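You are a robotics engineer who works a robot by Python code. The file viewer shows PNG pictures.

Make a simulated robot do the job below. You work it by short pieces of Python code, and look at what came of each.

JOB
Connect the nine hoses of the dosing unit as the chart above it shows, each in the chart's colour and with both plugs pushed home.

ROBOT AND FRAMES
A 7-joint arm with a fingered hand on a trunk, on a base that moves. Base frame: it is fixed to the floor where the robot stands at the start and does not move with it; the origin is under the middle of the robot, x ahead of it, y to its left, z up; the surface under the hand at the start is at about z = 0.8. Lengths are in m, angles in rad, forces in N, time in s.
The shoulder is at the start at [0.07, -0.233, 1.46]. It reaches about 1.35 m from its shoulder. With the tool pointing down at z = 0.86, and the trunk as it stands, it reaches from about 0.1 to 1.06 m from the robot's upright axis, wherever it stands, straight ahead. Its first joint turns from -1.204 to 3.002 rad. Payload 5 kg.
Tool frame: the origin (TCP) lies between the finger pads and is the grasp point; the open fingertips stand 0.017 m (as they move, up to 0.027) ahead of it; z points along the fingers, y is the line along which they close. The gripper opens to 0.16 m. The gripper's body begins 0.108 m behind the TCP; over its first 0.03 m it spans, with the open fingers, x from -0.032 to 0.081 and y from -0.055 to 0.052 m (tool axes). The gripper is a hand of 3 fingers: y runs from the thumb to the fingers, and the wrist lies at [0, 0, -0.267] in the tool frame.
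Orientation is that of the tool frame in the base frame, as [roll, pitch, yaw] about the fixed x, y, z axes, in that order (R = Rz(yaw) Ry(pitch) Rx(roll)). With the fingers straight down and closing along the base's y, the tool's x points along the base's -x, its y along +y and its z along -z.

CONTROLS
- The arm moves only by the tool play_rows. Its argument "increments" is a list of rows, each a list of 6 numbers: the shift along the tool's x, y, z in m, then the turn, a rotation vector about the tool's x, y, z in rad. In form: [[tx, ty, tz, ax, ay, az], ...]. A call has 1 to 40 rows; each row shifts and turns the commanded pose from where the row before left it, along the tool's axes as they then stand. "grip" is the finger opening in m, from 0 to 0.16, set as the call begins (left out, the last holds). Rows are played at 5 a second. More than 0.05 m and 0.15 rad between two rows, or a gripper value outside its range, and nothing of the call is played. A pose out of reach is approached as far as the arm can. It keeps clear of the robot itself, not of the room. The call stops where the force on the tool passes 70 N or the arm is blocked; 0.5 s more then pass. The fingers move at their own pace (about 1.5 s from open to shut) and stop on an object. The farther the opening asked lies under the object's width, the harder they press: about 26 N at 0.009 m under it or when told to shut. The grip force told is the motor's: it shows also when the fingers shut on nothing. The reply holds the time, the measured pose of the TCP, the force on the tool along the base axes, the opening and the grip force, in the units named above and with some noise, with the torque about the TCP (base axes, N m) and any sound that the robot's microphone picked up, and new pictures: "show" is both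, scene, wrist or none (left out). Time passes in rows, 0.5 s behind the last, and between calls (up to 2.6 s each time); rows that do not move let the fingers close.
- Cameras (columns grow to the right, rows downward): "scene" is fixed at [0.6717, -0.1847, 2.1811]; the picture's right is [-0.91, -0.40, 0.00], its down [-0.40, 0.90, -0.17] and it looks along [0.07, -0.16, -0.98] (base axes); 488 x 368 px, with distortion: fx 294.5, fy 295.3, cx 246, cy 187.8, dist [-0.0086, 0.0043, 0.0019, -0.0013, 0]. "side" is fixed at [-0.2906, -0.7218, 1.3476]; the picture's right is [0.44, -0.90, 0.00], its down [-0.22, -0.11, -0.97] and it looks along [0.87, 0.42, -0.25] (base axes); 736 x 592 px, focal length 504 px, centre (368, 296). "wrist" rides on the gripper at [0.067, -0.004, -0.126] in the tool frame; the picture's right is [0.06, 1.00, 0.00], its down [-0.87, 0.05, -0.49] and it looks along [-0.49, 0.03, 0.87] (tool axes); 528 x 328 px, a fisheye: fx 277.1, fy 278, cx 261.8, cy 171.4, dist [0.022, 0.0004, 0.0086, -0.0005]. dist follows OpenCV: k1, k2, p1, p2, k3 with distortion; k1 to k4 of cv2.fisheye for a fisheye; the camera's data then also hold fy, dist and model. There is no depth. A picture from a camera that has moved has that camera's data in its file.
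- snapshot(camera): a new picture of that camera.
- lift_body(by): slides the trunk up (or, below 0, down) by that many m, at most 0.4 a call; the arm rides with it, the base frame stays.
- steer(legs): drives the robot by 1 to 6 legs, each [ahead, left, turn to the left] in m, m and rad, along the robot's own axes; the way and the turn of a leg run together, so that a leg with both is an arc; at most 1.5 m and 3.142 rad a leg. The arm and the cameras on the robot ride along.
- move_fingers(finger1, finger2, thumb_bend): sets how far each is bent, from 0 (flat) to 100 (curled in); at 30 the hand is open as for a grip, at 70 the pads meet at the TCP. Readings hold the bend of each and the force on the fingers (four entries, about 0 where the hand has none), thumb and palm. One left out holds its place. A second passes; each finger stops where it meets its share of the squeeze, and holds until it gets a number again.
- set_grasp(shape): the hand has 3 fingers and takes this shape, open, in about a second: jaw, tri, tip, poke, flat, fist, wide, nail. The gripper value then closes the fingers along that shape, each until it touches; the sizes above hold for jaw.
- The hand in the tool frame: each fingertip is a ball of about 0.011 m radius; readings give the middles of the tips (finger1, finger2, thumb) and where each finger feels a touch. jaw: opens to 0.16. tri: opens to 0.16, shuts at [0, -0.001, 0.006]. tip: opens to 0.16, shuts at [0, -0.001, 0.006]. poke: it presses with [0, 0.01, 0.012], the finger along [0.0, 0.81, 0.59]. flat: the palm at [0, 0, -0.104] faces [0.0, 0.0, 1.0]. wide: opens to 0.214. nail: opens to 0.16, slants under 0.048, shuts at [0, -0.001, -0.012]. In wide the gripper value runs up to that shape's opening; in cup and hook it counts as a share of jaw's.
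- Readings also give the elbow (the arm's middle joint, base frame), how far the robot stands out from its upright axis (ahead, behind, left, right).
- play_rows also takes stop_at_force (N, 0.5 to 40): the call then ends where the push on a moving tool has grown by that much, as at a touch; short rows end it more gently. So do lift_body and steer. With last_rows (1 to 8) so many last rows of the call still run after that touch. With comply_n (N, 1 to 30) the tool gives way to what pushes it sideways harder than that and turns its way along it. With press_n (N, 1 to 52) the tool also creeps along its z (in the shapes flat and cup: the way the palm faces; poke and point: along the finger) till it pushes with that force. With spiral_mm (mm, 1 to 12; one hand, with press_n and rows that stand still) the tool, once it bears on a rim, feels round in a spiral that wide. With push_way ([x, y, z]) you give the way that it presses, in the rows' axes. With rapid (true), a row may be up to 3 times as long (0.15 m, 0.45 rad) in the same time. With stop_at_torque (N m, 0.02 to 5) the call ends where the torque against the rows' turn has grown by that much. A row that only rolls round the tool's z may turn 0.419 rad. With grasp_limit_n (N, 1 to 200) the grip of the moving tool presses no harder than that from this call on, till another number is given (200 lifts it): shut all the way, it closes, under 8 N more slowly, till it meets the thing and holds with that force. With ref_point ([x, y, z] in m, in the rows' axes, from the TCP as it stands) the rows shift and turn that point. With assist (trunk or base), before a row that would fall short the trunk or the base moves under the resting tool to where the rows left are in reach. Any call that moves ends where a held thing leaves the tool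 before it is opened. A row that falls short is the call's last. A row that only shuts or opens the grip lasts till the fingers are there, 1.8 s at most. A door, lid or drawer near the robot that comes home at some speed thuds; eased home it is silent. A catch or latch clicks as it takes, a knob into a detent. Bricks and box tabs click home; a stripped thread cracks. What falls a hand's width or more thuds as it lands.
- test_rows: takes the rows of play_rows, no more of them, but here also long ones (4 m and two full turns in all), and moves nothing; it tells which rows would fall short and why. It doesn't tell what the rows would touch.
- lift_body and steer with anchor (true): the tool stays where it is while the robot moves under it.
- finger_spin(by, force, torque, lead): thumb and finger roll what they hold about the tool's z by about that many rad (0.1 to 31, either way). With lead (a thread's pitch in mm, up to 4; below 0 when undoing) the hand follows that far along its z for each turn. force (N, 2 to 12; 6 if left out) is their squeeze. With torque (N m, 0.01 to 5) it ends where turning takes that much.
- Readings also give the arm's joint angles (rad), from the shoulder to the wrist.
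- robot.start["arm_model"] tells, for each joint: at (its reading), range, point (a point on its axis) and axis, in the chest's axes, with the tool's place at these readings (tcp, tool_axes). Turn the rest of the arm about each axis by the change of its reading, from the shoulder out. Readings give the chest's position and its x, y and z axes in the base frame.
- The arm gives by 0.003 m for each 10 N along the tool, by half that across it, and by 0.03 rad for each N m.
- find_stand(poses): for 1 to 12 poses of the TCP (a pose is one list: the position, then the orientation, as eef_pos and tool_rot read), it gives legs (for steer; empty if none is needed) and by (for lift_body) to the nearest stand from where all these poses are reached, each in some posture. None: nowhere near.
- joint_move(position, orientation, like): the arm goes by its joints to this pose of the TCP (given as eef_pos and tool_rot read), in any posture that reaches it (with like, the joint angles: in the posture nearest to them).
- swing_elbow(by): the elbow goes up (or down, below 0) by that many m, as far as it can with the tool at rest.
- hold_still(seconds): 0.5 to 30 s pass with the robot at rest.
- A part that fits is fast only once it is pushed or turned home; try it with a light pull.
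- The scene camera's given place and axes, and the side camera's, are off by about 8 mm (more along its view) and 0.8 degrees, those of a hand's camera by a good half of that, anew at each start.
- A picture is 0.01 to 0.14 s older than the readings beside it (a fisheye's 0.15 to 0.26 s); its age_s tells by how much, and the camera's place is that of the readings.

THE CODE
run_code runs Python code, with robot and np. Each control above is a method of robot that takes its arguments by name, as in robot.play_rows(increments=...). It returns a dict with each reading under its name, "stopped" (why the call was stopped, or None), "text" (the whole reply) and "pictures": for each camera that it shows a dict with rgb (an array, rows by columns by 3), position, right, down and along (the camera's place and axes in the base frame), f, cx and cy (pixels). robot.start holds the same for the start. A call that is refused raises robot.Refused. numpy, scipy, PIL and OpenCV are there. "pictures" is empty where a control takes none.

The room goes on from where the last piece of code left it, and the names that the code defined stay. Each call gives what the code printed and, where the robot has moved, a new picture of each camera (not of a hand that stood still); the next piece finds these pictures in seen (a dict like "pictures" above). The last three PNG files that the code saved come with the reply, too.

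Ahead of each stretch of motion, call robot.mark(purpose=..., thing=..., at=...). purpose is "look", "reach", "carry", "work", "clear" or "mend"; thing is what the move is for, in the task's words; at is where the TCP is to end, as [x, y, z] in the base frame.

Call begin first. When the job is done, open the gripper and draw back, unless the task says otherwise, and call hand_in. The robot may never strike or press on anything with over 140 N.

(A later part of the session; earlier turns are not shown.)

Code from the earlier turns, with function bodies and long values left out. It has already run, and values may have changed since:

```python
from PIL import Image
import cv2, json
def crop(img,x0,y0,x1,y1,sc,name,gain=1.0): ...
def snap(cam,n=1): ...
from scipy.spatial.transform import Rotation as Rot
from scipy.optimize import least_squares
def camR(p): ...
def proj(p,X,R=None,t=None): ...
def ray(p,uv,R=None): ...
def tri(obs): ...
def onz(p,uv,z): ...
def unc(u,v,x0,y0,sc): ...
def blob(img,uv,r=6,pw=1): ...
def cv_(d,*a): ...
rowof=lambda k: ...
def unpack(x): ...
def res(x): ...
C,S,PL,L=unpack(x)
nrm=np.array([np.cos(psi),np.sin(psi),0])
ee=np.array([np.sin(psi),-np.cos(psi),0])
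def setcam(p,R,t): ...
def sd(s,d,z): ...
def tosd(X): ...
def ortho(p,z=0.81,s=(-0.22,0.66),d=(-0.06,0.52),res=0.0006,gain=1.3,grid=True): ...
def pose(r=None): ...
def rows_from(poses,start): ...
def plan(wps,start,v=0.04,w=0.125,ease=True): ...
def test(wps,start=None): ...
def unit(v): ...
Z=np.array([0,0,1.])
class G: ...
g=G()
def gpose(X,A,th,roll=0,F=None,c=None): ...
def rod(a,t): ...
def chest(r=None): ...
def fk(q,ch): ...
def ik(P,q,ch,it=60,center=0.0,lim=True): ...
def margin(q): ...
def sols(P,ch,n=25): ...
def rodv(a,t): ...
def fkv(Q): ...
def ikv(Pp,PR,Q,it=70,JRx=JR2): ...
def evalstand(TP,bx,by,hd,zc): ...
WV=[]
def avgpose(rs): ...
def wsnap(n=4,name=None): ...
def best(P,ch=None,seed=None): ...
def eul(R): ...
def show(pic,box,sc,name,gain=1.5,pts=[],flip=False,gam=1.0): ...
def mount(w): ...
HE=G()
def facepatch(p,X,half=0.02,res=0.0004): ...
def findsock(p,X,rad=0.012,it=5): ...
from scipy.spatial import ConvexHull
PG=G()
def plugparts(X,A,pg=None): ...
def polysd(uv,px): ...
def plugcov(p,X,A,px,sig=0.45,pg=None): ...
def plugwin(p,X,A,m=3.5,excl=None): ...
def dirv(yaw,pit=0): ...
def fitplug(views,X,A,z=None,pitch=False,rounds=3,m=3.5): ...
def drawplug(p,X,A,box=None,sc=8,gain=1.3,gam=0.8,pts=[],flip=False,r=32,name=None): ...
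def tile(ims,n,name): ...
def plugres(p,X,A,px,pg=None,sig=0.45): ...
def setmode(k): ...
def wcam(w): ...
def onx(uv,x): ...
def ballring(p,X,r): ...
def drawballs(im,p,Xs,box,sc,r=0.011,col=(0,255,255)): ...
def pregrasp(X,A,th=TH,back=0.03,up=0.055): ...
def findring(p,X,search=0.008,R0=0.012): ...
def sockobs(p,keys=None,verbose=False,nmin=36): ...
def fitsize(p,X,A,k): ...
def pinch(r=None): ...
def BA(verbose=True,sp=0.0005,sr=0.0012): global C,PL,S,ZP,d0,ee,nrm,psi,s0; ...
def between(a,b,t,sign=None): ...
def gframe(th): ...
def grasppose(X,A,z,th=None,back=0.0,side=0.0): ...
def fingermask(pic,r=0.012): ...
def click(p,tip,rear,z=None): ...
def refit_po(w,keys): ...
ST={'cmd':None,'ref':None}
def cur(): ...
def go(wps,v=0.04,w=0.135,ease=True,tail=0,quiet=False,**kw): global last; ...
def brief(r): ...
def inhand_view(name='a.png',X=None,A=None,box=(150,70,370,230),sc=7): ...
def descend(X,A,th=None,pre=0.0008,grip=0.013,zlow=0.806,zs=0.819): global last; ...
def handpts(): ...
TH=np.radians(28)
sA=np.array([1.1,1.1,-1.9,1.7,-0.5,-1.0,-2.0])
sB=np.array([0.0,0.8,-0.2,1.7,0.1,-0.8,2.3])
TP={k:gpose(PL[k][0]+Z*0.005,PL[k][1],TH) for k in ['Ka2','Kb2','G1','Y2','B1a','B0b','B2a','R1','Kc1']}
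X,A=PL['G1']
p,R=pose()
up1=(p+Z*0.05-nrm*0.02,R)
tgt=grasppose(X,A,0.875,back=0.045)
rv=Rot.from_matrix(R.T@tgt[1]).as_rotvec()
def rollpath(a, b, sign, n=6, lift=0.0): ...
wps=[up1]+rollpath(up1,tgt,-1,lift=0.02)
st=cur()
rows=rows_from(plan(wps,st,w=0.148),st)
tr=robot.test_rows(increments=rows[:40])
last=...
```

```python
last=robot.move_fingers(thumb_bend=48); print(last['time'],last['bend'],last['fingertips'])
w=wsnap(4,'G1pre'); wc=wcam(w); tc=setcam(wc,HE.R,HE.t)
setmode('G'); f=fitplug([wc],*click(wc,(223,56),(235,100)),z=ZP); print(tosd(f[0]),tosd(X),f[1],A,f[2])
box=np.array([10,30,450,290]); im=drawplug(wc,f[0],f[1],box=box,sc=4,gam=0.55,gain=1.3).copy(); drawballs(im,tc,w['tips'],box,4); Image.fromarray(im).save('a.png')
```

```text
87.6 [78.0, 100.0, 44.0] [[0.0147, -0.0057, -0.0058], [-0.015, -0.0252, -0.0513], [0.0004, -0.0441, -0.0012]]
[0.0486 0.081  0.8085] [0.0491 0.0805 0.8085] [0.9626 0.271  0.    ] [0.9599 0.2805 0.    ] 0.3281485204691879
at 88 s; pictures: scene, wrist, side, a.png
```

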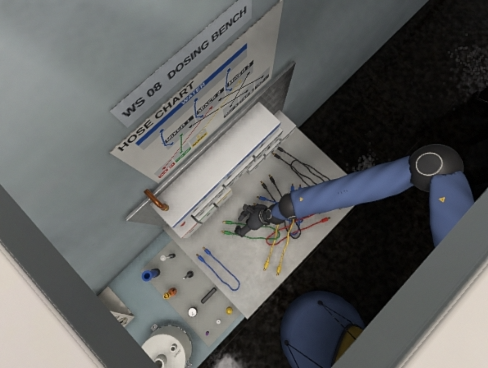

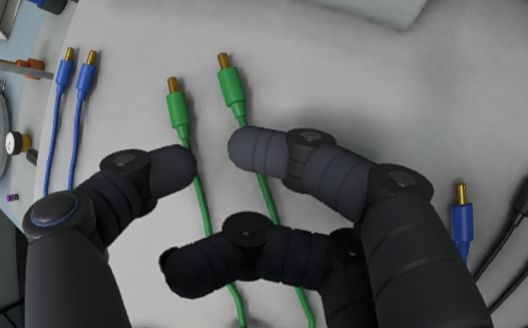

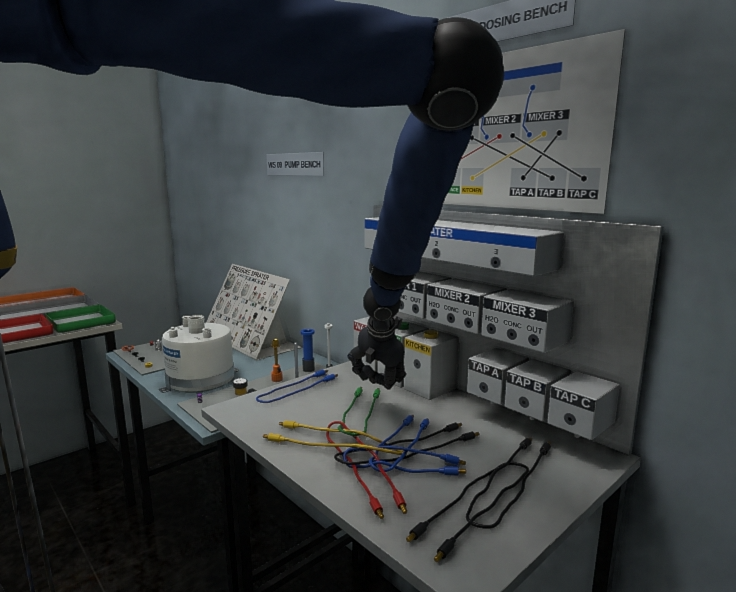

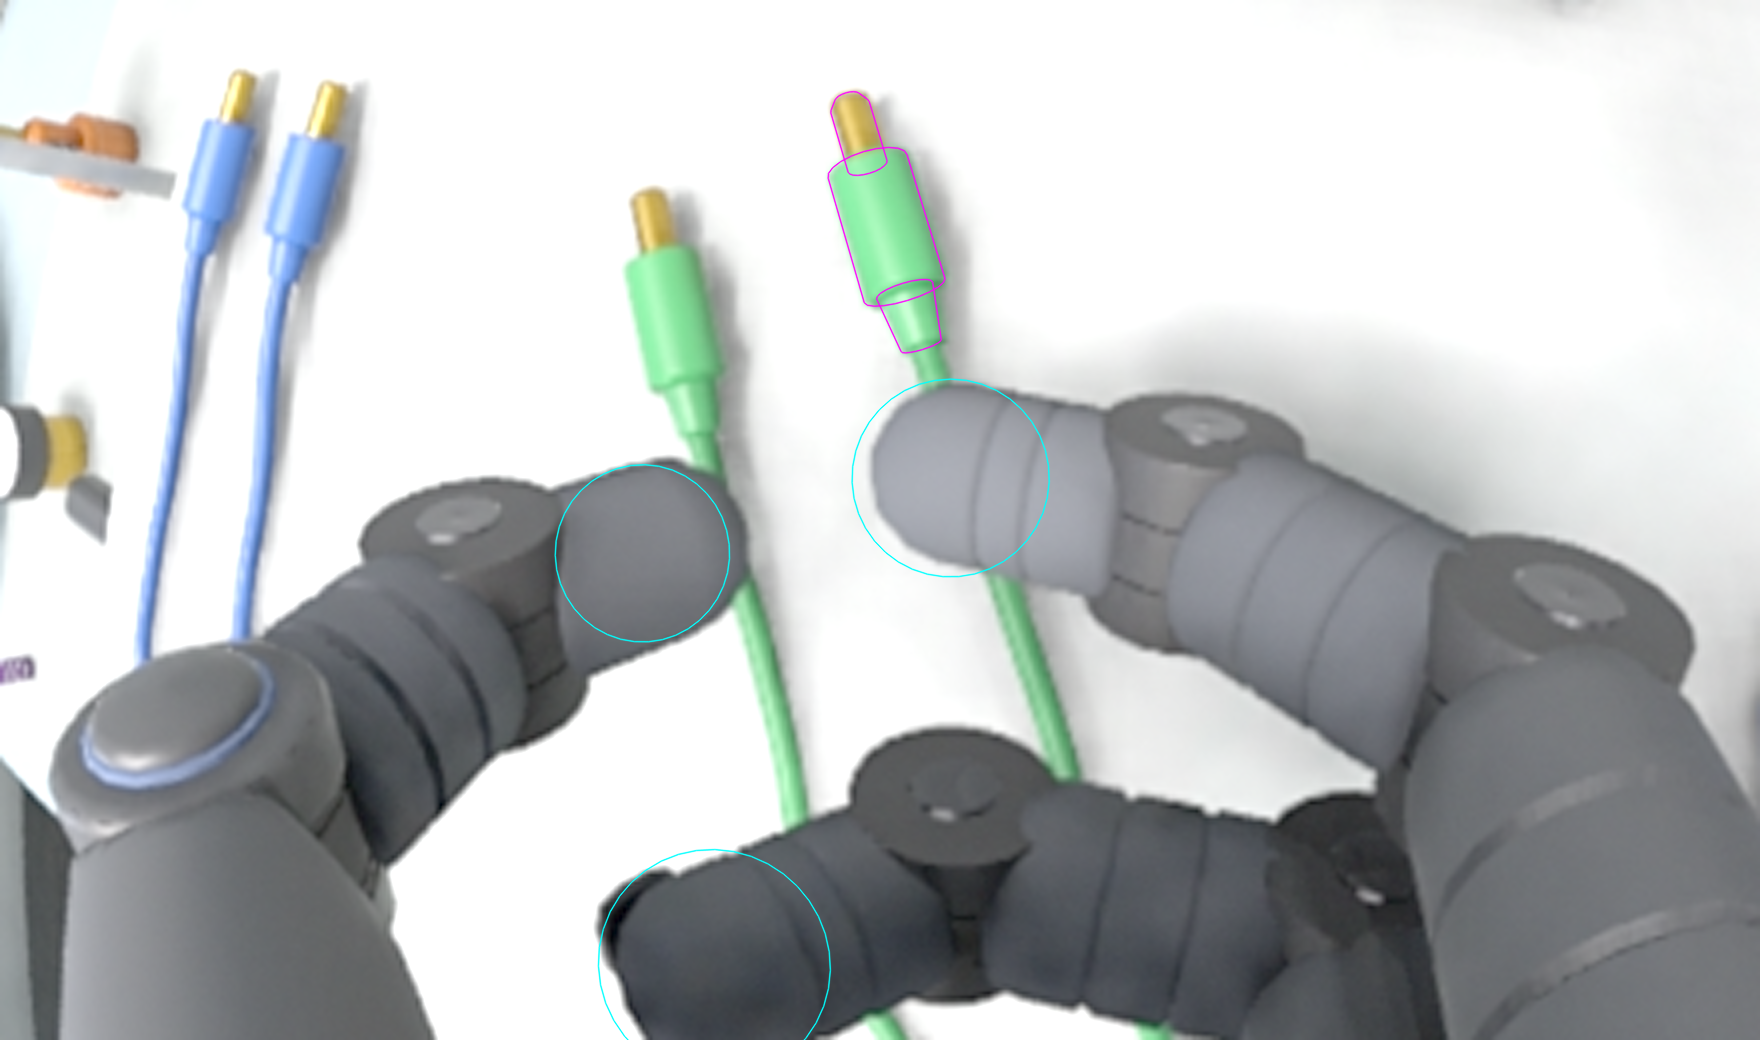

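```python
def onx(uv,x):
    d=ray(tc,uv); return HE.t+d*(x-HE.t[0])/d[0]
data=[('t48',(124.1,158.4),[0,-0.0441,-0.0012],0),('t50',(129.5,159),[0,-0.0402,-0.0028],0),('t62',(171.5,159.8),[0,-0.0178,-0.0041],0),('t68',(193.5,160),[0,-0.0067,-0.0037],0),('t62jaw',(172,160),[0,-0.0283,0.0048],0),('f78',(311.4,135.9),[0.015,-0.0057,-0.0058],0.015),('f65',(356,135.5),[0.015,0.0207,0.0063],0.015),('f2_100',(247.6,226.6),[-0.015,-0.025,-0.052],-0.015)]
for off in(0.0105,0.012,0.0135):
    print(off)
    for nm,uv,t,x_ in data:
        D=onx(uv,x_+off)-[0,0.0013,0]; d=np.array(t)-D; print('  ',nm,D[1:],'len',round(np.hypot(d[1],d[2]),4),'ang',round(np.degrees(np.arctan2(abs(d[1]),d[2]))))
```

```text
0.0105
   t48 [-0.0641 -0.0123] len 0.0229 ang 61
   t50 [-0.0611 -0.0127] len 0.0231 ang 65
   t62 [-0.0406 -0.0116] len 0.024 ang 72
   t68 [-0.0305 -0.0108] len 0.0249 ang 73
   t62jaw [-0.0403 -0.0118] len 0.0204 ang 36
   f78 [ 0.0195 -0.0126] len 0.0261 ang 75
   f65 [ 0.0406 -0.0081] len 0.0246 ang 54
   f2_100 [-0.0049 -0.0356] len 0.026 ang 129
0.012
   t48 [-0.0625 -0.0151] len 0.023 ang 53
   t50 [-0.0595 -0.0154] len 0.0231 ang 57
   t62 [-0.0396 -0.0144] len 0.0241 ang 65
   t68 [-0.0298 -0.0136] len 0.0252 ang 67
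   t62jaw [-0.0393 -0.0146] len 0.0223 ang 30
   f78 [ 0.0187 -0.0164] len 0.0266 ang 66
   f65 [ 0.0391 -0.012 ] len 0.0259 ang 45
   f2_100 [-0.0048 -0.0373] len 0.0249 ang 126
0.0135
   t48 [-0.0609 -0.0179] len 0.0237 ang 45
   t50 [-0.058  -0.0182] len 0.0236 ang 49
   t62 [-0.0386 -0.0172] len 0.0246 ang 58
   t68 [-0.0291 -0.0165] len 0.0258 ang 60
   t62jaw [-0.0383 -0.0174] len 0.0243 ang 24
   f78 [ 0.0178 -0.0202] len 0.0276 ang 59
   f65 [ 0.0375 -0.0159] len 0.0279 ang 37
   f2_100 [-0.0048 -0.039 ] len 0.024 ang 123
at 88 s; pictures: none, as the robot has not moved
```

```python
g.T=np.array([0,-0.0345,-0.003]); g.Fc=np.array([0.015,-0.0052,-0.0056]); g.c=(g.T+g.Fc)/2; g.u=unit(g.Fc-g.T); g.yaw=np.radians(-2)
X,A=f[:2]
robot.mark(purpose='reach',thing='plug of the green hose for SURFACE',at=[float(v) for v in grasppose(X,A,0.815)[0]])
def descend(X,A,th=None,pre=0.0008,zlow=0.808,zs=0.821,side=0.0015):
    global last
    go([grasppose(X,A,zs+0.014,th,back=0.004,side=side),grasppose(X,A,zs,th,side=side)][0:2],v=0.02,quiet=True)
    st=cur(); rows=rows_from(plan([grasppose(X,A,zlow,th,side=side)],st,v=0.0022,ease=False),st)
    R=grasppose(X,A,0.8,th)[1]; rows.append([float(v) for v in np.r_[R.T@(-Z*pre),0,0,0]])
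    last=robot.play_rows(increments=rows,stop_at_force=2.5,last_rows=1); ST['cmd']=None; brief(last)
    P=pinch(); print('rel',round((P-X)@A,4),round((P-X)@np.cross(Z,A),4),'z',round(P[2],4),last['fingertips'])
descend(X,A,side=-0.0015)
BOX=(120,70,340,240)
wc=inhand_view('a.png',X,A,box=BOX)
last=robot.move_fingers(thumb_bend=56); brief(last); print(last['fingertips'])
last=robot.hold_still(seconds=0.5); brief(last); print(last['fingertips'])
wc=inhand_view('b.png',X,A,box=BOX)
```

```text
t 91.7 pinch sd [0.0534 0.0846 0.8141] F(s,in,z) [ 0.5 -0.7  0.5] ff [0.0, 0.0, 0.9] bend [78.0, 100.0, 44.0] q [ 1.29  0.95 -2.12  1.52 -0.3  -0.19 -2.45]
  > touch: [-, -, [-0.0075, -0.042, 0.0126]]
  > a touch in row 4; it went on from row 7
rel -0.0057 -0.0017 z 0.8141 [[0.0147, -0.0057, -0.0058], [-0.015, -0.0252, -0.0513], [0.0004, -0.0441, -0.0012]]
t 92.9 pinch sd [0.0539 0.0852 0.8167] F(s,in,z) [-1.7 -0.5  4.8] ff [7.6, 0.0, 12.8] bend [77.0, 100.0, 55.0] q [ 1.29  0.95 -2.11  1.52 -0.3  -0.18 -2.45]
  > touch: [[0.0097, -0.0112, 0.0051], -, [-0.0018, -0.0256, 0.0052]]
[[0.0152, -0.0047, -0.0048], [-0.015, -0.0252, -0.0513], [-0.0005, -0.0325, -0.0017]]
t 93.4 pinch sd [0.0541 0.0851 0.8166] F(s,in,z) [-0.   0.4  5.8] ff [8.5, 0.0, 13.9] bend [77.0, 100.0, 55.0] q [ 1.29  0.95 -2.11  1.52 -0.3  -0.18 -2.45]
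  > touch: [[0.0095, -0.0117, 0.0046], -, [0.0, -0.0257, 0.0053]]
[[0.0152, -0.0047, -0.0048], [-0.015, -0.0252, -0.0513], [-0.0005, -0.0325, -0.0017]]
at 93 s; pictures: scene, wrist, side, a.png, b.png
```

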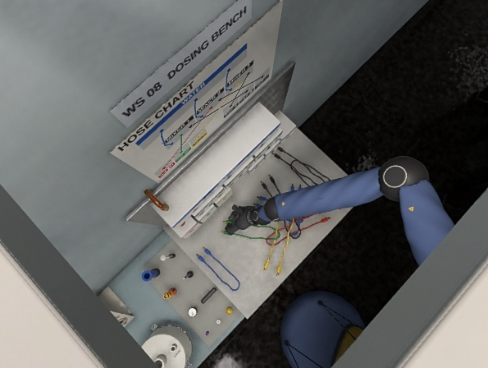

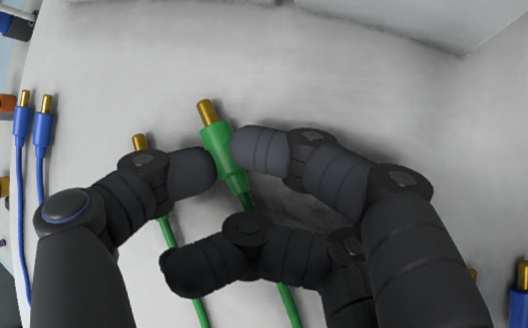

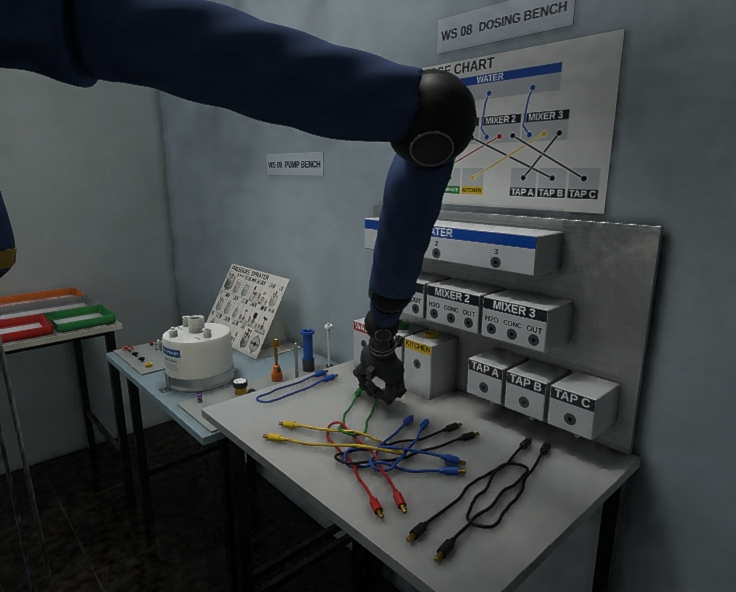

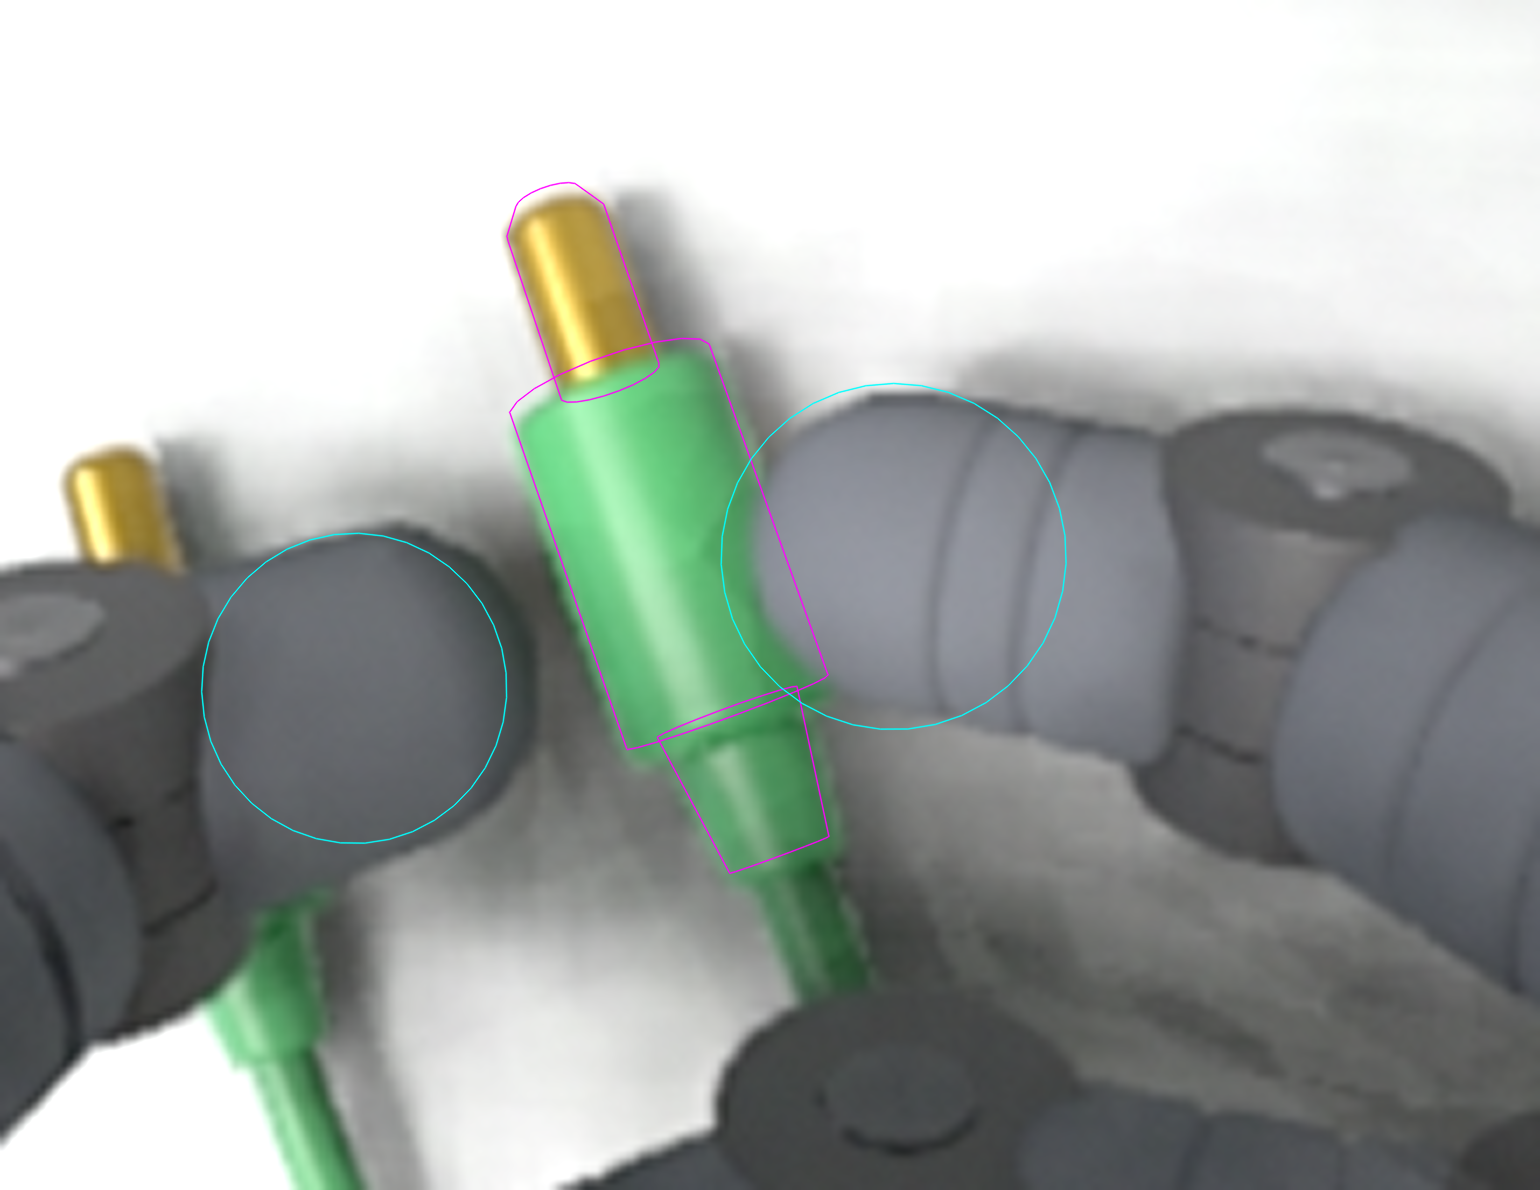

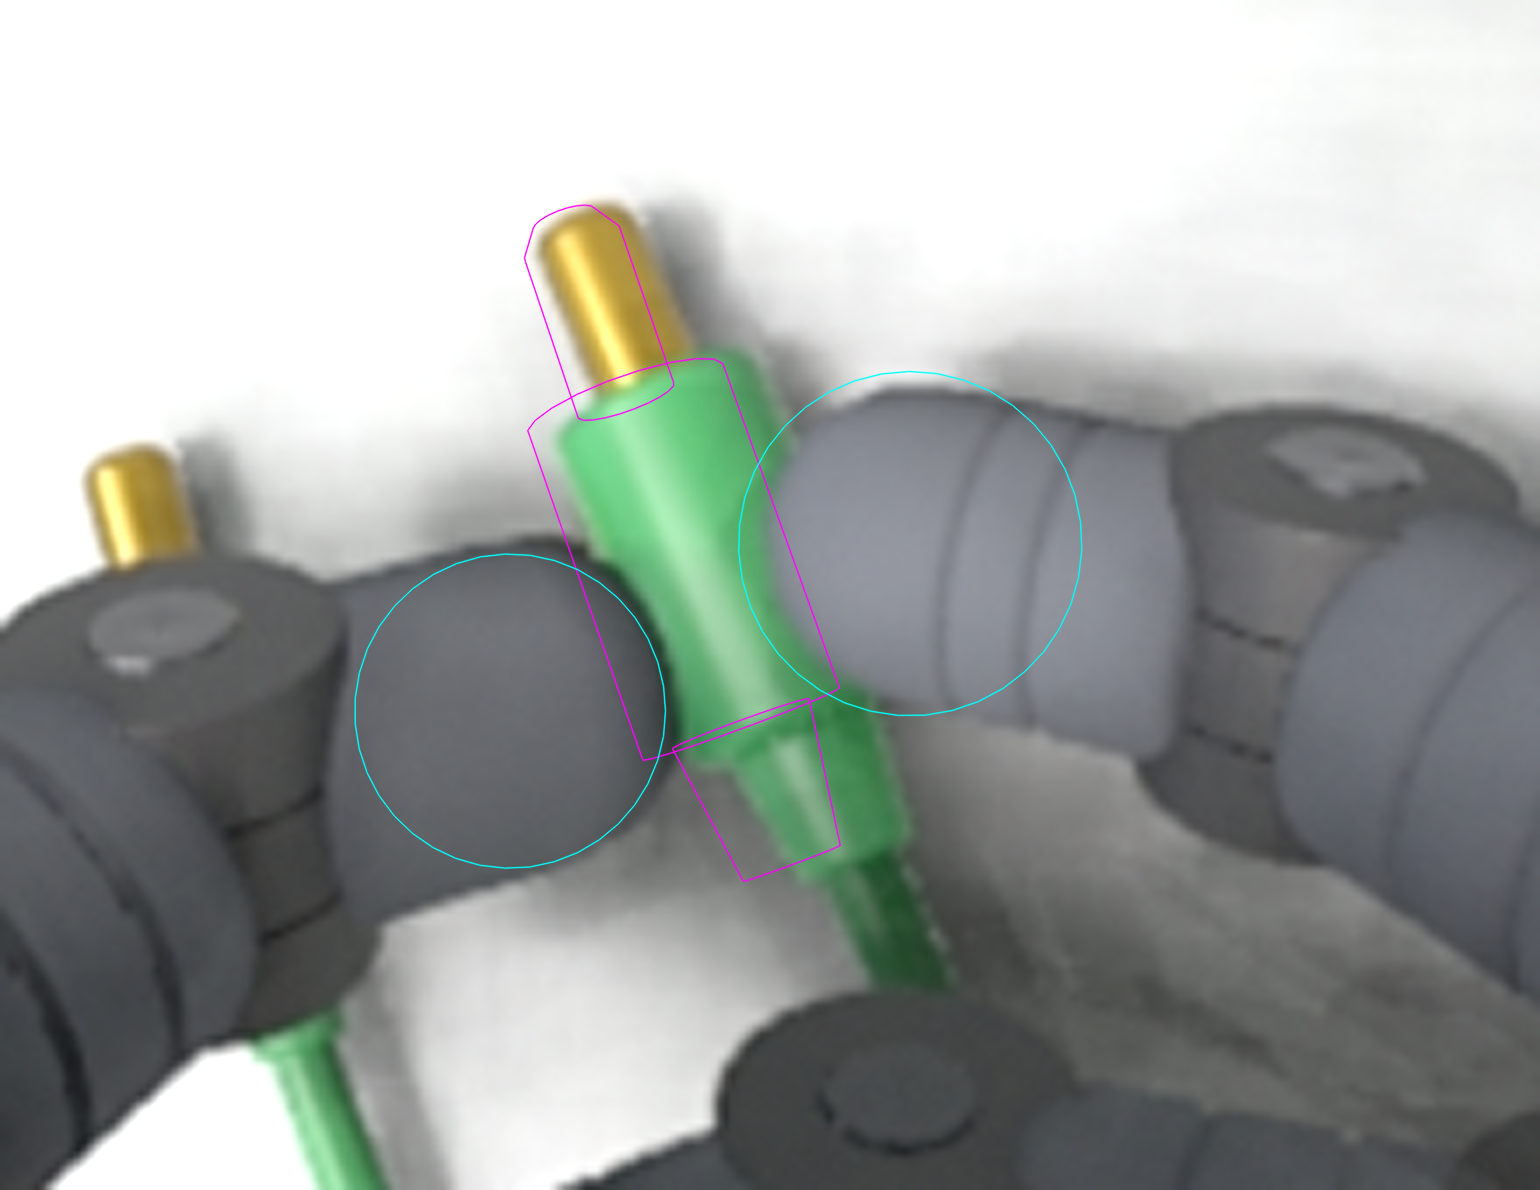

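```python
robot.mark(purpose='carry',thing='green hose plug to SURFACE',at=[float(v) for v in gpose(S['SURF']-nrm*0.018,nrm,TH)[0]])
p,R=pose()
go([(p+Z*0.025,R)],v=0.006,tail=3); print(last['fingertips'],last['finger_force'])
wc=inhand_view('a.png',X+Z*0.025,A,box=BOX)
```

```text
t 95.4 pinch sd [0.0542 0.085  0.8392] F(s,in,z) [ 0.2 -0.4 -0.3] ff [8.5, 0.1, 8.3] bend [77.0, 100.0, 55.0] q [ 1.32  0.97 -2.11  1.56 -0.33 -0.2  -2.44]
  > touch: [[0.0087, -0.0104, 0.0046], -, [0.0019, -0.0251, 0.0023]]
[[0.0152, -0.0047, -0.0048], [-0.015, -0.0252, -0.0513], [-0.0005, -0.0325, -0.0017]] 8.5
at 95 s; pictures: scene, wrist, side, a.png
```

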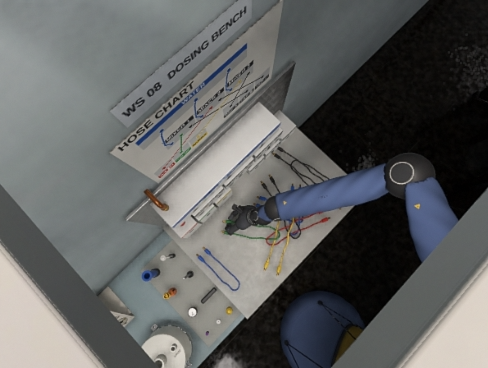

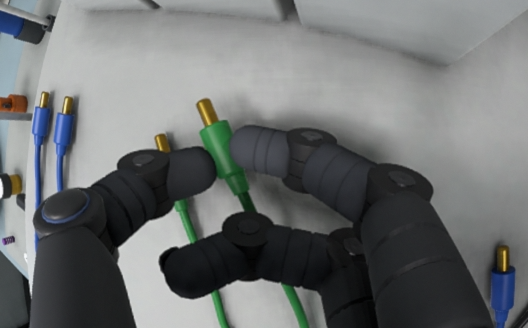

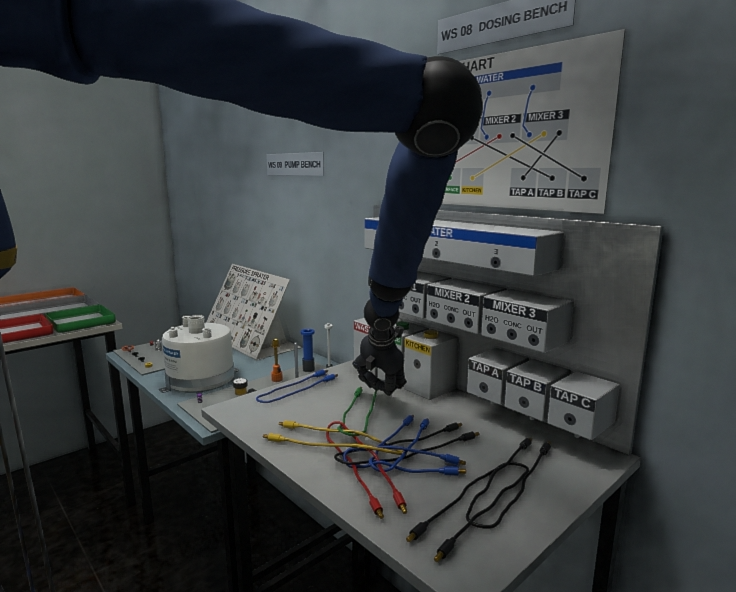

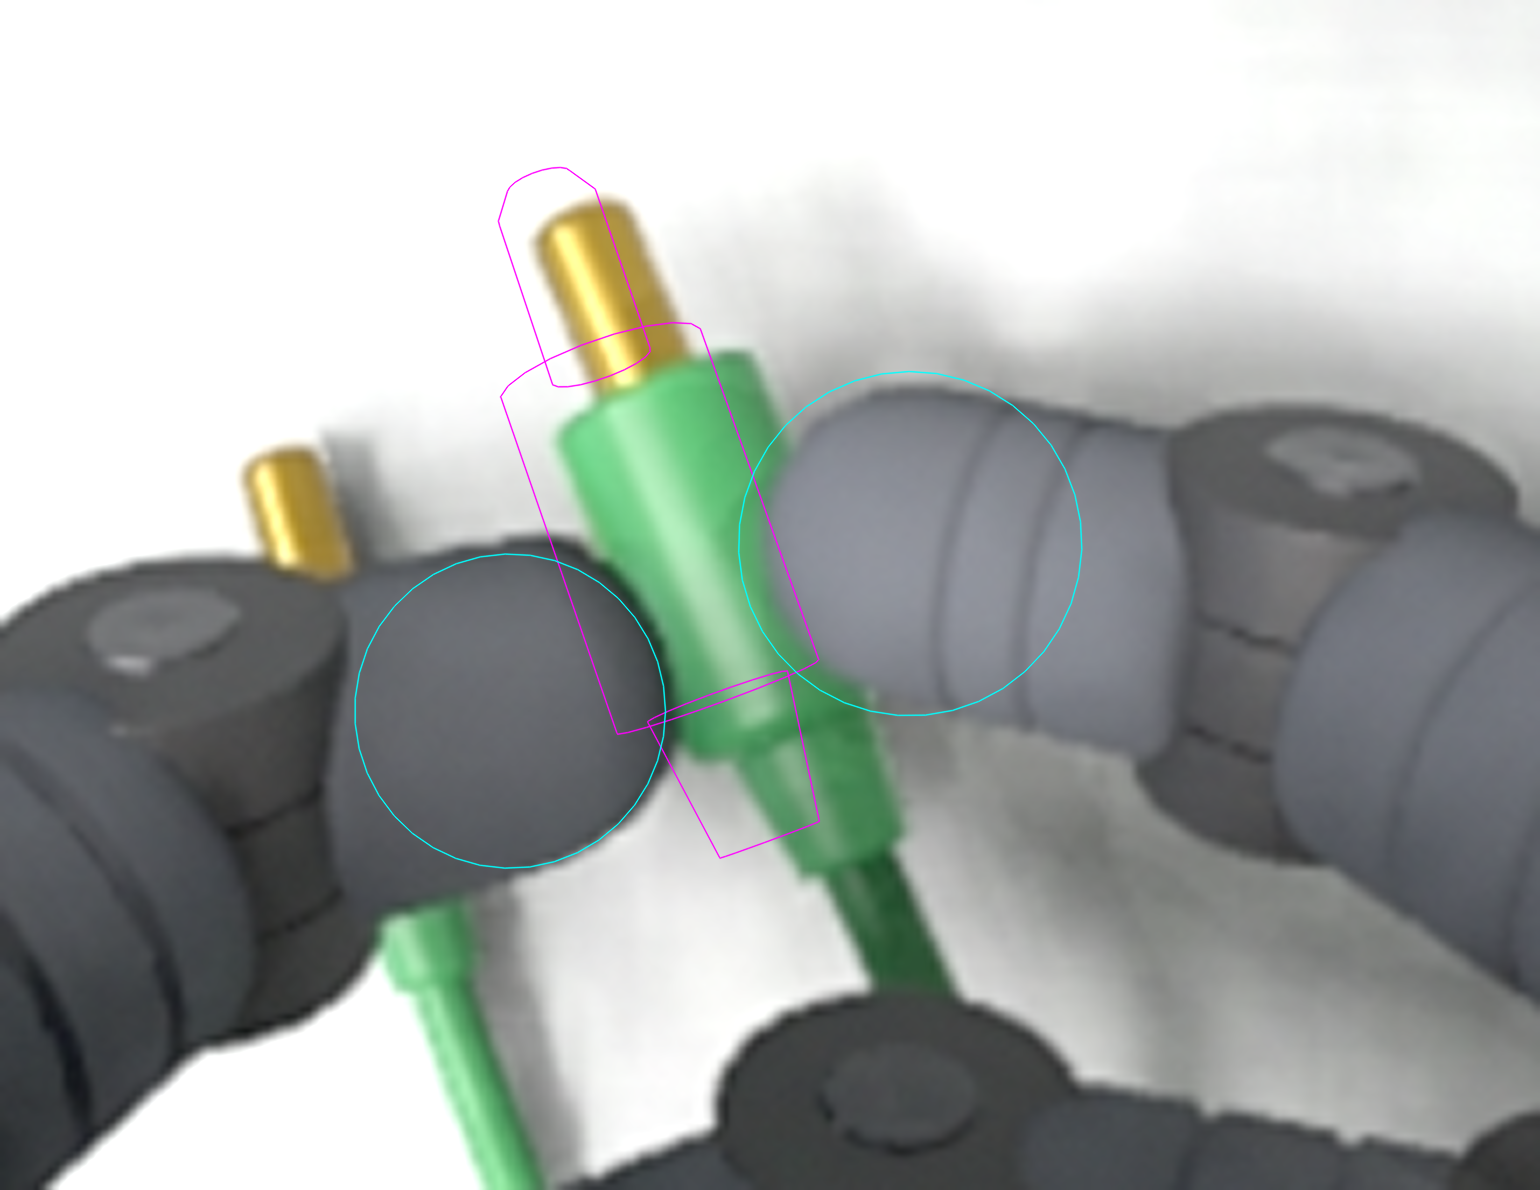

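```python
def fingermask(pic,r=0.0125):
    pt,Rt=pic['tool']; H,W=pic['rgb'].shape[:2]; m=np.zeros((H,W),np.uint8); tp=pic['tips']+[0,0.0012,0]
    f1=[tp[0],tp[0]+[0,0.025,-0.007],tp[0]+[0,0.048,-0.05],np.array([0.015,0.035,-0.095])]; th=[tp[2],tp[2]+[0,-0.021,-0.010],tp[2]+[0,-0.03,-0.052]]
    f2=[tp[1],np.array([-0.015,-0.004,-0.036]),np.array([-0.015,0.03,-0.055])]
    for L,rr in((f1,r-0.0012),(th,r),(f2,r)):
        for i,(a,b) in enumerate(zip(L,L[1:])):
            uv=np.vstack([proj(pic,ballring(pic,pt+Rt@v,rr+0.0025*(i+k))) for k,v in enumerate((a,b))]); cv2.fillConvexPoly(m,np.round(uv[ConvexHull(uv).vertices]).astype(np.int32),1)
    return m>0
PG.Lp=0.0142; PG.Lb=0.0248
H=G(); H.th=TH
def wview(n=3):
    w=wsnap(n,'tmp'); WV.pop(); wc=wcam(w); wc['excl']=fingermask(wc); return wc
def vec2plug(v,th):
    F=gframe(th); return g.c+F@(v[:3]/1000),F@dirv(*np.radians(v[3:]))
def fitinhand(wc,col,v0=None,up=(-8.0,1.0),pit=(0,4.0),th=None,extra=[],rounds=3):
    th=H.th if th is None else th
    setmode(col); v=np.array([5.5,0,up[0],3,pit[0]],float) if v0 is None else v0.copy(); pt,Rt=wc['tool']
    def W(v): x_,a_=vec2plug(v,th); return pt+Rt@x_,Rt@a_
    for it in range(rounds):
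        PX=[(p,plugwin(p,*W(v),m=(7 if it==0 else 4) if p is wc else 2.5,excl=p.get('excl'))) for p in [wc]+extra]
        def f(y):
            u=v+y; return np.concatenate([plugres(p,*W(u),px,sig=1.5 if (it==0 and p is wc) else 0.45) for p,px in PX]+[np.repeat([(u[2]-up[0])/up[1],(u[4]-pit[0])/pit[1]],16)*0.5])
        so=least_squares(f,np.zeros(5),loss='soft_l1',max_nfev=20,jac=lambda y:np.array([(f(y+0.04*e)-f(y-0.04*e))/0.08 for e in np.eye(5)]).T); v=v+so.x
    return v,W(v),np.sqrt(np.mean(so.fun**2))
wc=wview(); v,(Xp,Ap),e=fitinhand(wc,'G'); print('in hand',v.round(2),e)
v2,_,e2=fitinhand(wc,'G',v0=v,up=(-8,5),pit=(0,30)); print('free',v2.round(2),e2)
H.v=v
def plugpose(Xc,A,v=None,roll=0.0):
    # tool pose that puts the held plug's middle at Xc, pointing along A
    x_,a_=vec2plug(H.v if v is None else v,H.th); l=gframe(H.th)[:,1]; l=unit(l-(l@a_)*a_); F=np.array([a_,l,np.cross(a_,l)]).T
    return gpose(Xc,A,0,roll,F=F,c=x_)
TIP=PG.Lb/2+PG.Lp
def front(k,gap,roll=0.0,off=np.zeros(3)): return plugpose(S[k]+off-nrm*(TIP+gap),nrm,roll=roll)
im1=drawplug(wc,Xp,Ap,box=BOX,sc=4,gam=0.7)
go([front('SURF',0.010)],v=0.02,w=0.1,tail=3)
wc=wview(); v,(Xp,Ap),e=fitinhand(wc,'G',v0=v); print('in hand',v.round(2),e,'tip-socket',(tosd(Xp+Ap*TIP)-tosd(S['SURF']))*1000,'dir',Ap@ee,Ap[2])
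sockobs(wc,['SURF','WASH','KIT'],True)
sc_=setcam(snap('side',4),*C['side'])
tile([im1,drawplug(wc,Xp,Ap,box=(100,10,320,180),sc=4,gam=0.7,pts=[S['SURF']]),drawplug(sc_,Xp,Ap,r=34,sc=10,gam=0.6,pts=[S['SURF']])],2,'a.png')
```

```text
in hand [ 4.93 -1.65 -7.62  2.41  2.69] 0.48201774561578276
free [ 4.86 -1.74 -7.39  2.43  2.66] 0.48220331591891796
t 98.1 pinch sd [0.0079 0.0399 0.8913] F(s,in,z) [ 0.4 -0.3 -0.3] ff [9.1, 0.1, 8.5] bend [77.0, 100.0, 55.0] q [ 1.34  0.83 -1.93  1.57 -0.77 -0.54 -1.6 ]
  > touch: [[0.0097, -0.0119, 0.0057], -, [0.0033, -0.0247, 0.002]]
in hand [ 4.89 -0.79 -8.38  3.04  4.06] 0.39294330582847353 tip-socket [-2.041   9.9066 -0.8821] dir -0.01307144766824163 0.025991224279779672
SURF True [ 0.    0.   -3.29] 12.28 72 0.09
WASH True [-2.32  0.   -3.5 ] 12.21 72 0.05
at 98 s; pictures: scene, wrist, side, a.png
```

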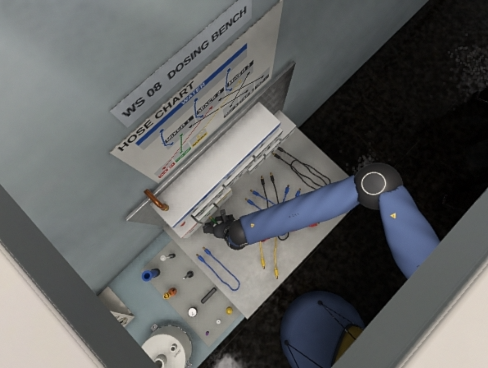

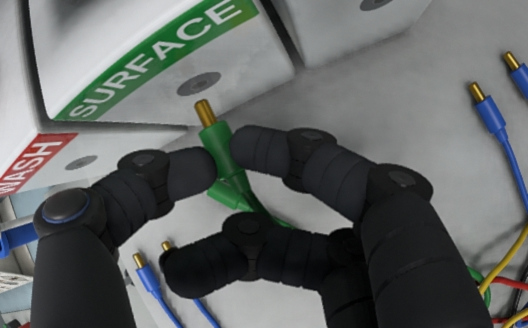

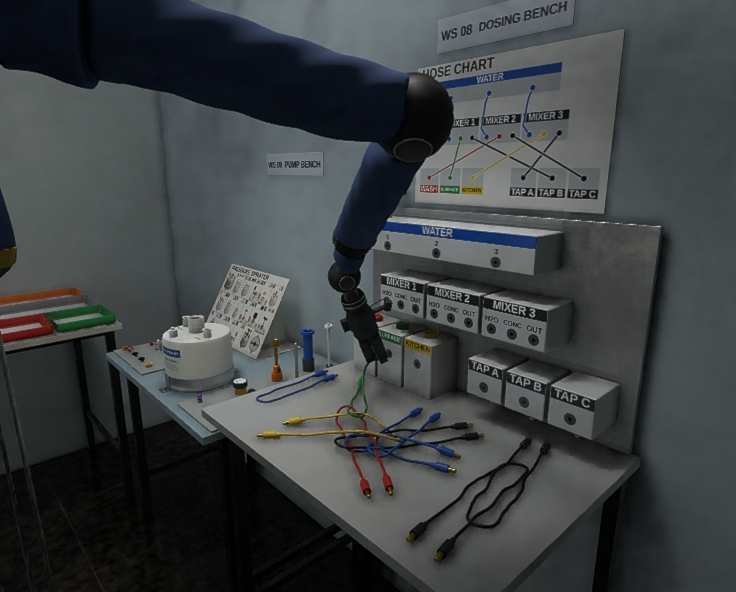

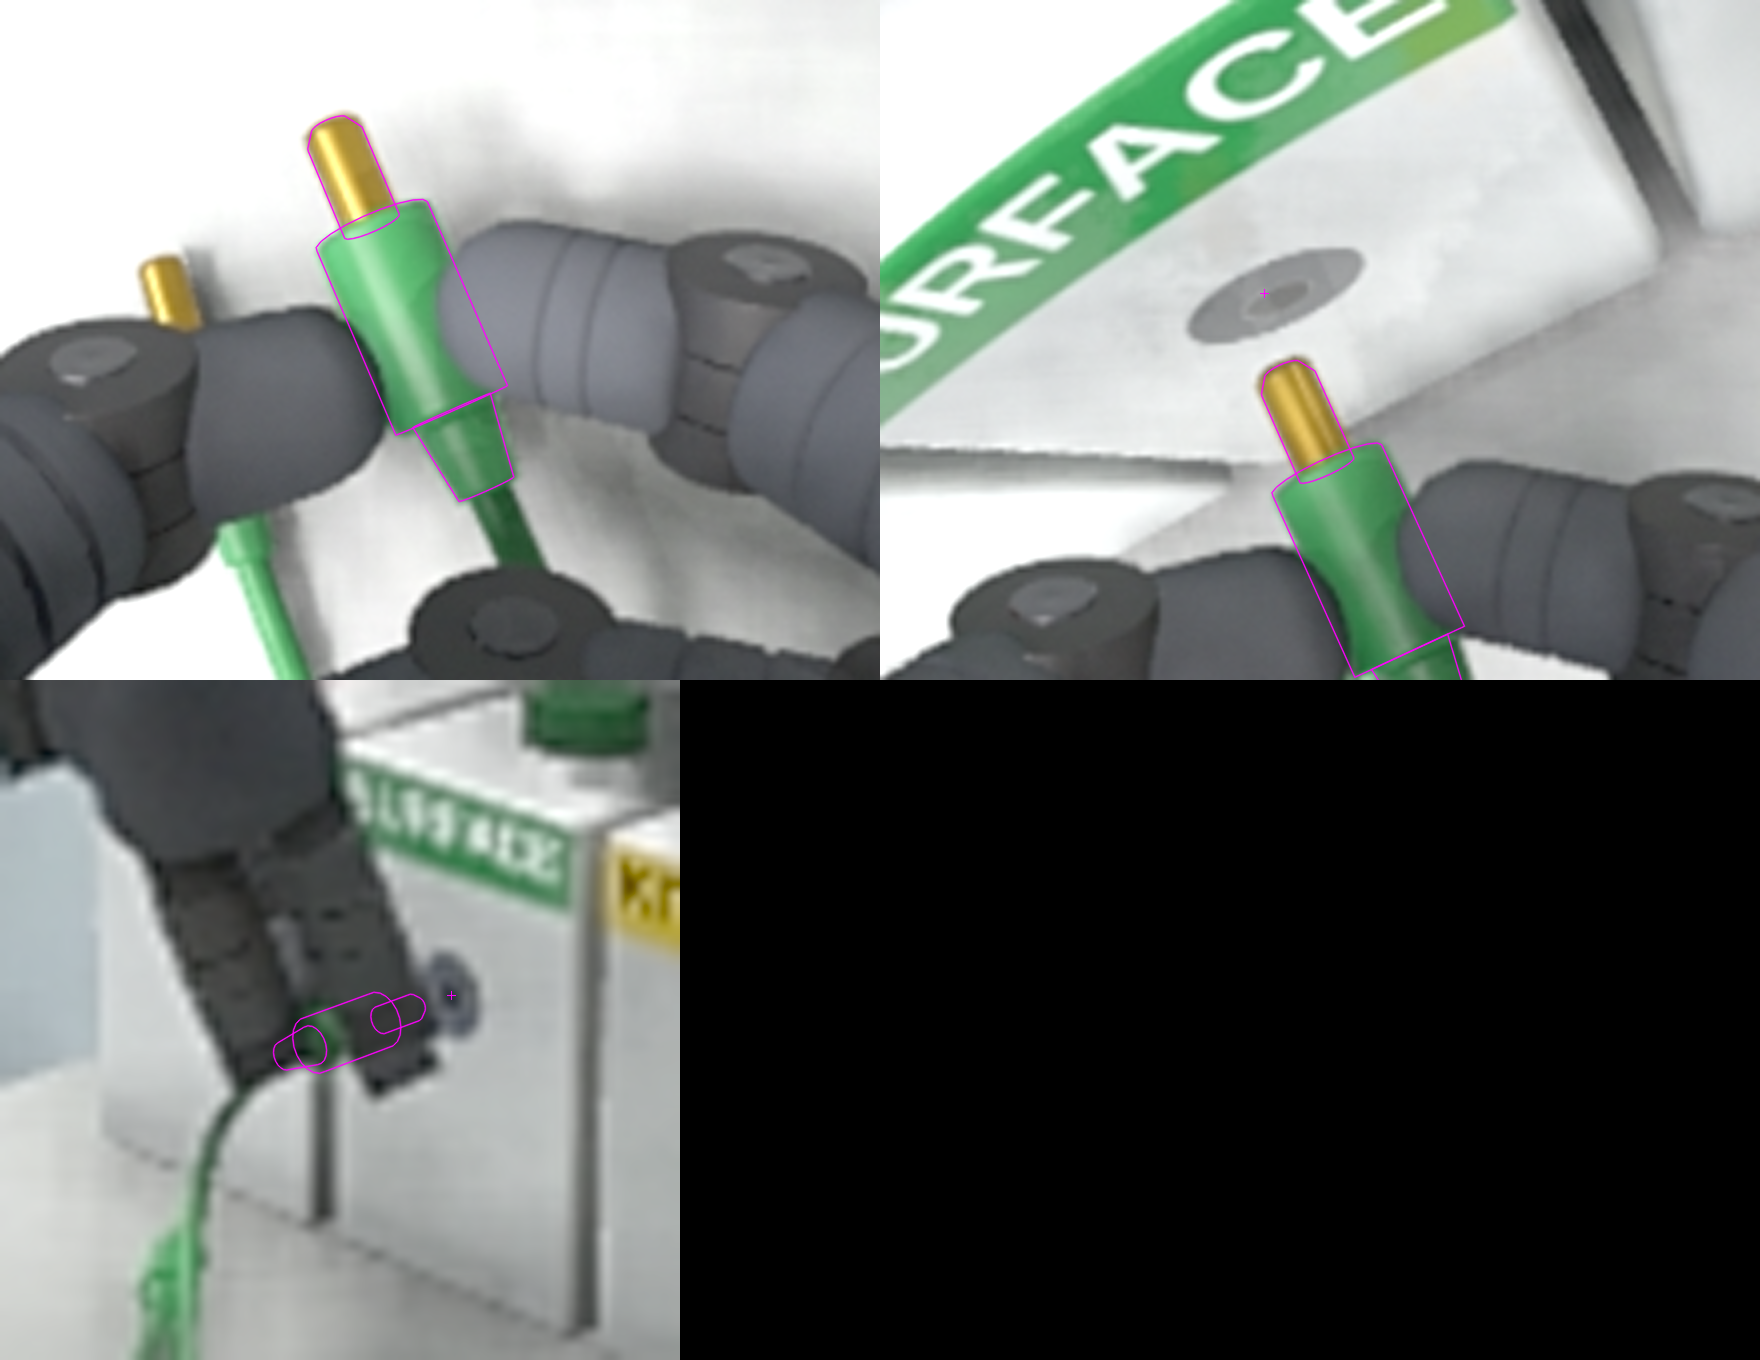

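```python
def seesock(wc,k):
    f=findring(wc,S[k])
    if f is None: return S[k].copy(),None
    d=f[0]-wc['position']; Xs=wc['position']+d*(S[k][2]-wc['position'][2])/d[2]
    return Xs,f
def setstart(wc): ST['cmd']=wc['tool']; ST['ref']=last
Xs,fr=seesock(wc,'SURF'); print('socket seen',(tosd(Xs)-tosd(S['SURF']))*1000,fr[1:])
H.v=v.copy(); H.v[2]=-8.0; H.v[4]=3.3; H.v[1]=-1.2
Xq,Aq=[wc['tool'][1]@a for a in vec2plug(H.v,H.th)]; print(proj(wc,wc['tool'][0]+Xq+Aq*TIP)-proj(wc,Xp+Ap*TIP))
H.v=v.copy()
robot.mark(purpose='work',thing='green hose plug into SURFACE',at=[float(x) for x in plugpose(Xs-nrm*PG.Lb/2,nrm)[0]])
setstart(wc)
go([plugpose(Xs-nrm*(TIP+0.003),nrm)],v=0.005,w=0.02,quiet=True)
go([plugpose(Xs-nrm*(TIP-0.016),nrm)],v=0.0025,ease=False,stop_at_force=4.0)
def status(k,col,name='a.png',v0=None,pit=None):
    wc=wview(); v,(Xp,Ap),e=fitinhand(wc,col,v0=H.v if v0 is None else v0,rounds=2); Xs,fr=seesock(wc,k)
    print('in hand',v.round(2),round(e,2),'front-face gap mm',round(((H.Xs-Xp-Ap*PG.Lb/2)@nrm)*1000,1),'tip-socket',((tosd(Xp+Ap*TIP)-tosd(H.Xs))*1000).round(1),'dir deg',np.degrees([Ap@ee,Ap[2]]).round(1))
    sc_=setcam(snap('side',3),*C['side'])
    tile([show(wc,(140,50,300,220),5,None,1.3,gam=0.7),drawplug(wc,Xp,Ap,box=(140,50,300,220),sc=5,gam=0.7,pts=[H.Xs])],2,name); return wc,v
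H.Xs=Xs
wc,v=status('SURF','G')
```

```text
socket seen [1.2111 1.3036 0.    ] (np.float64(12.281170078079008), 72, np.float64(0.09283684956837669))
[[ 0.6352 -0.3958]]
t 100.8 pinch sd [0.0111 0.0273 0.8953] F(s,in,z) [-0.3  1.  -0.1] ff [0.1, 0.0, 0.1] bend [78.0, 100.0, 58.0] q [ 1.34  0.83 -1.92  1.53 -0.78 -0.48 -1.61]
  > stopped in row 5: the held thing left the tool; the commanded pose is now the measured one
in hand [ 9.85 -0.65 -7.39 19.56  1.36] 0.24 front-face gap mm 5.9 tip-socket [-7.9 -7.7  0.9] dir deg [-16.2  -2.5]
at 101 s; pictures: scene, wrist, side, a.png
```

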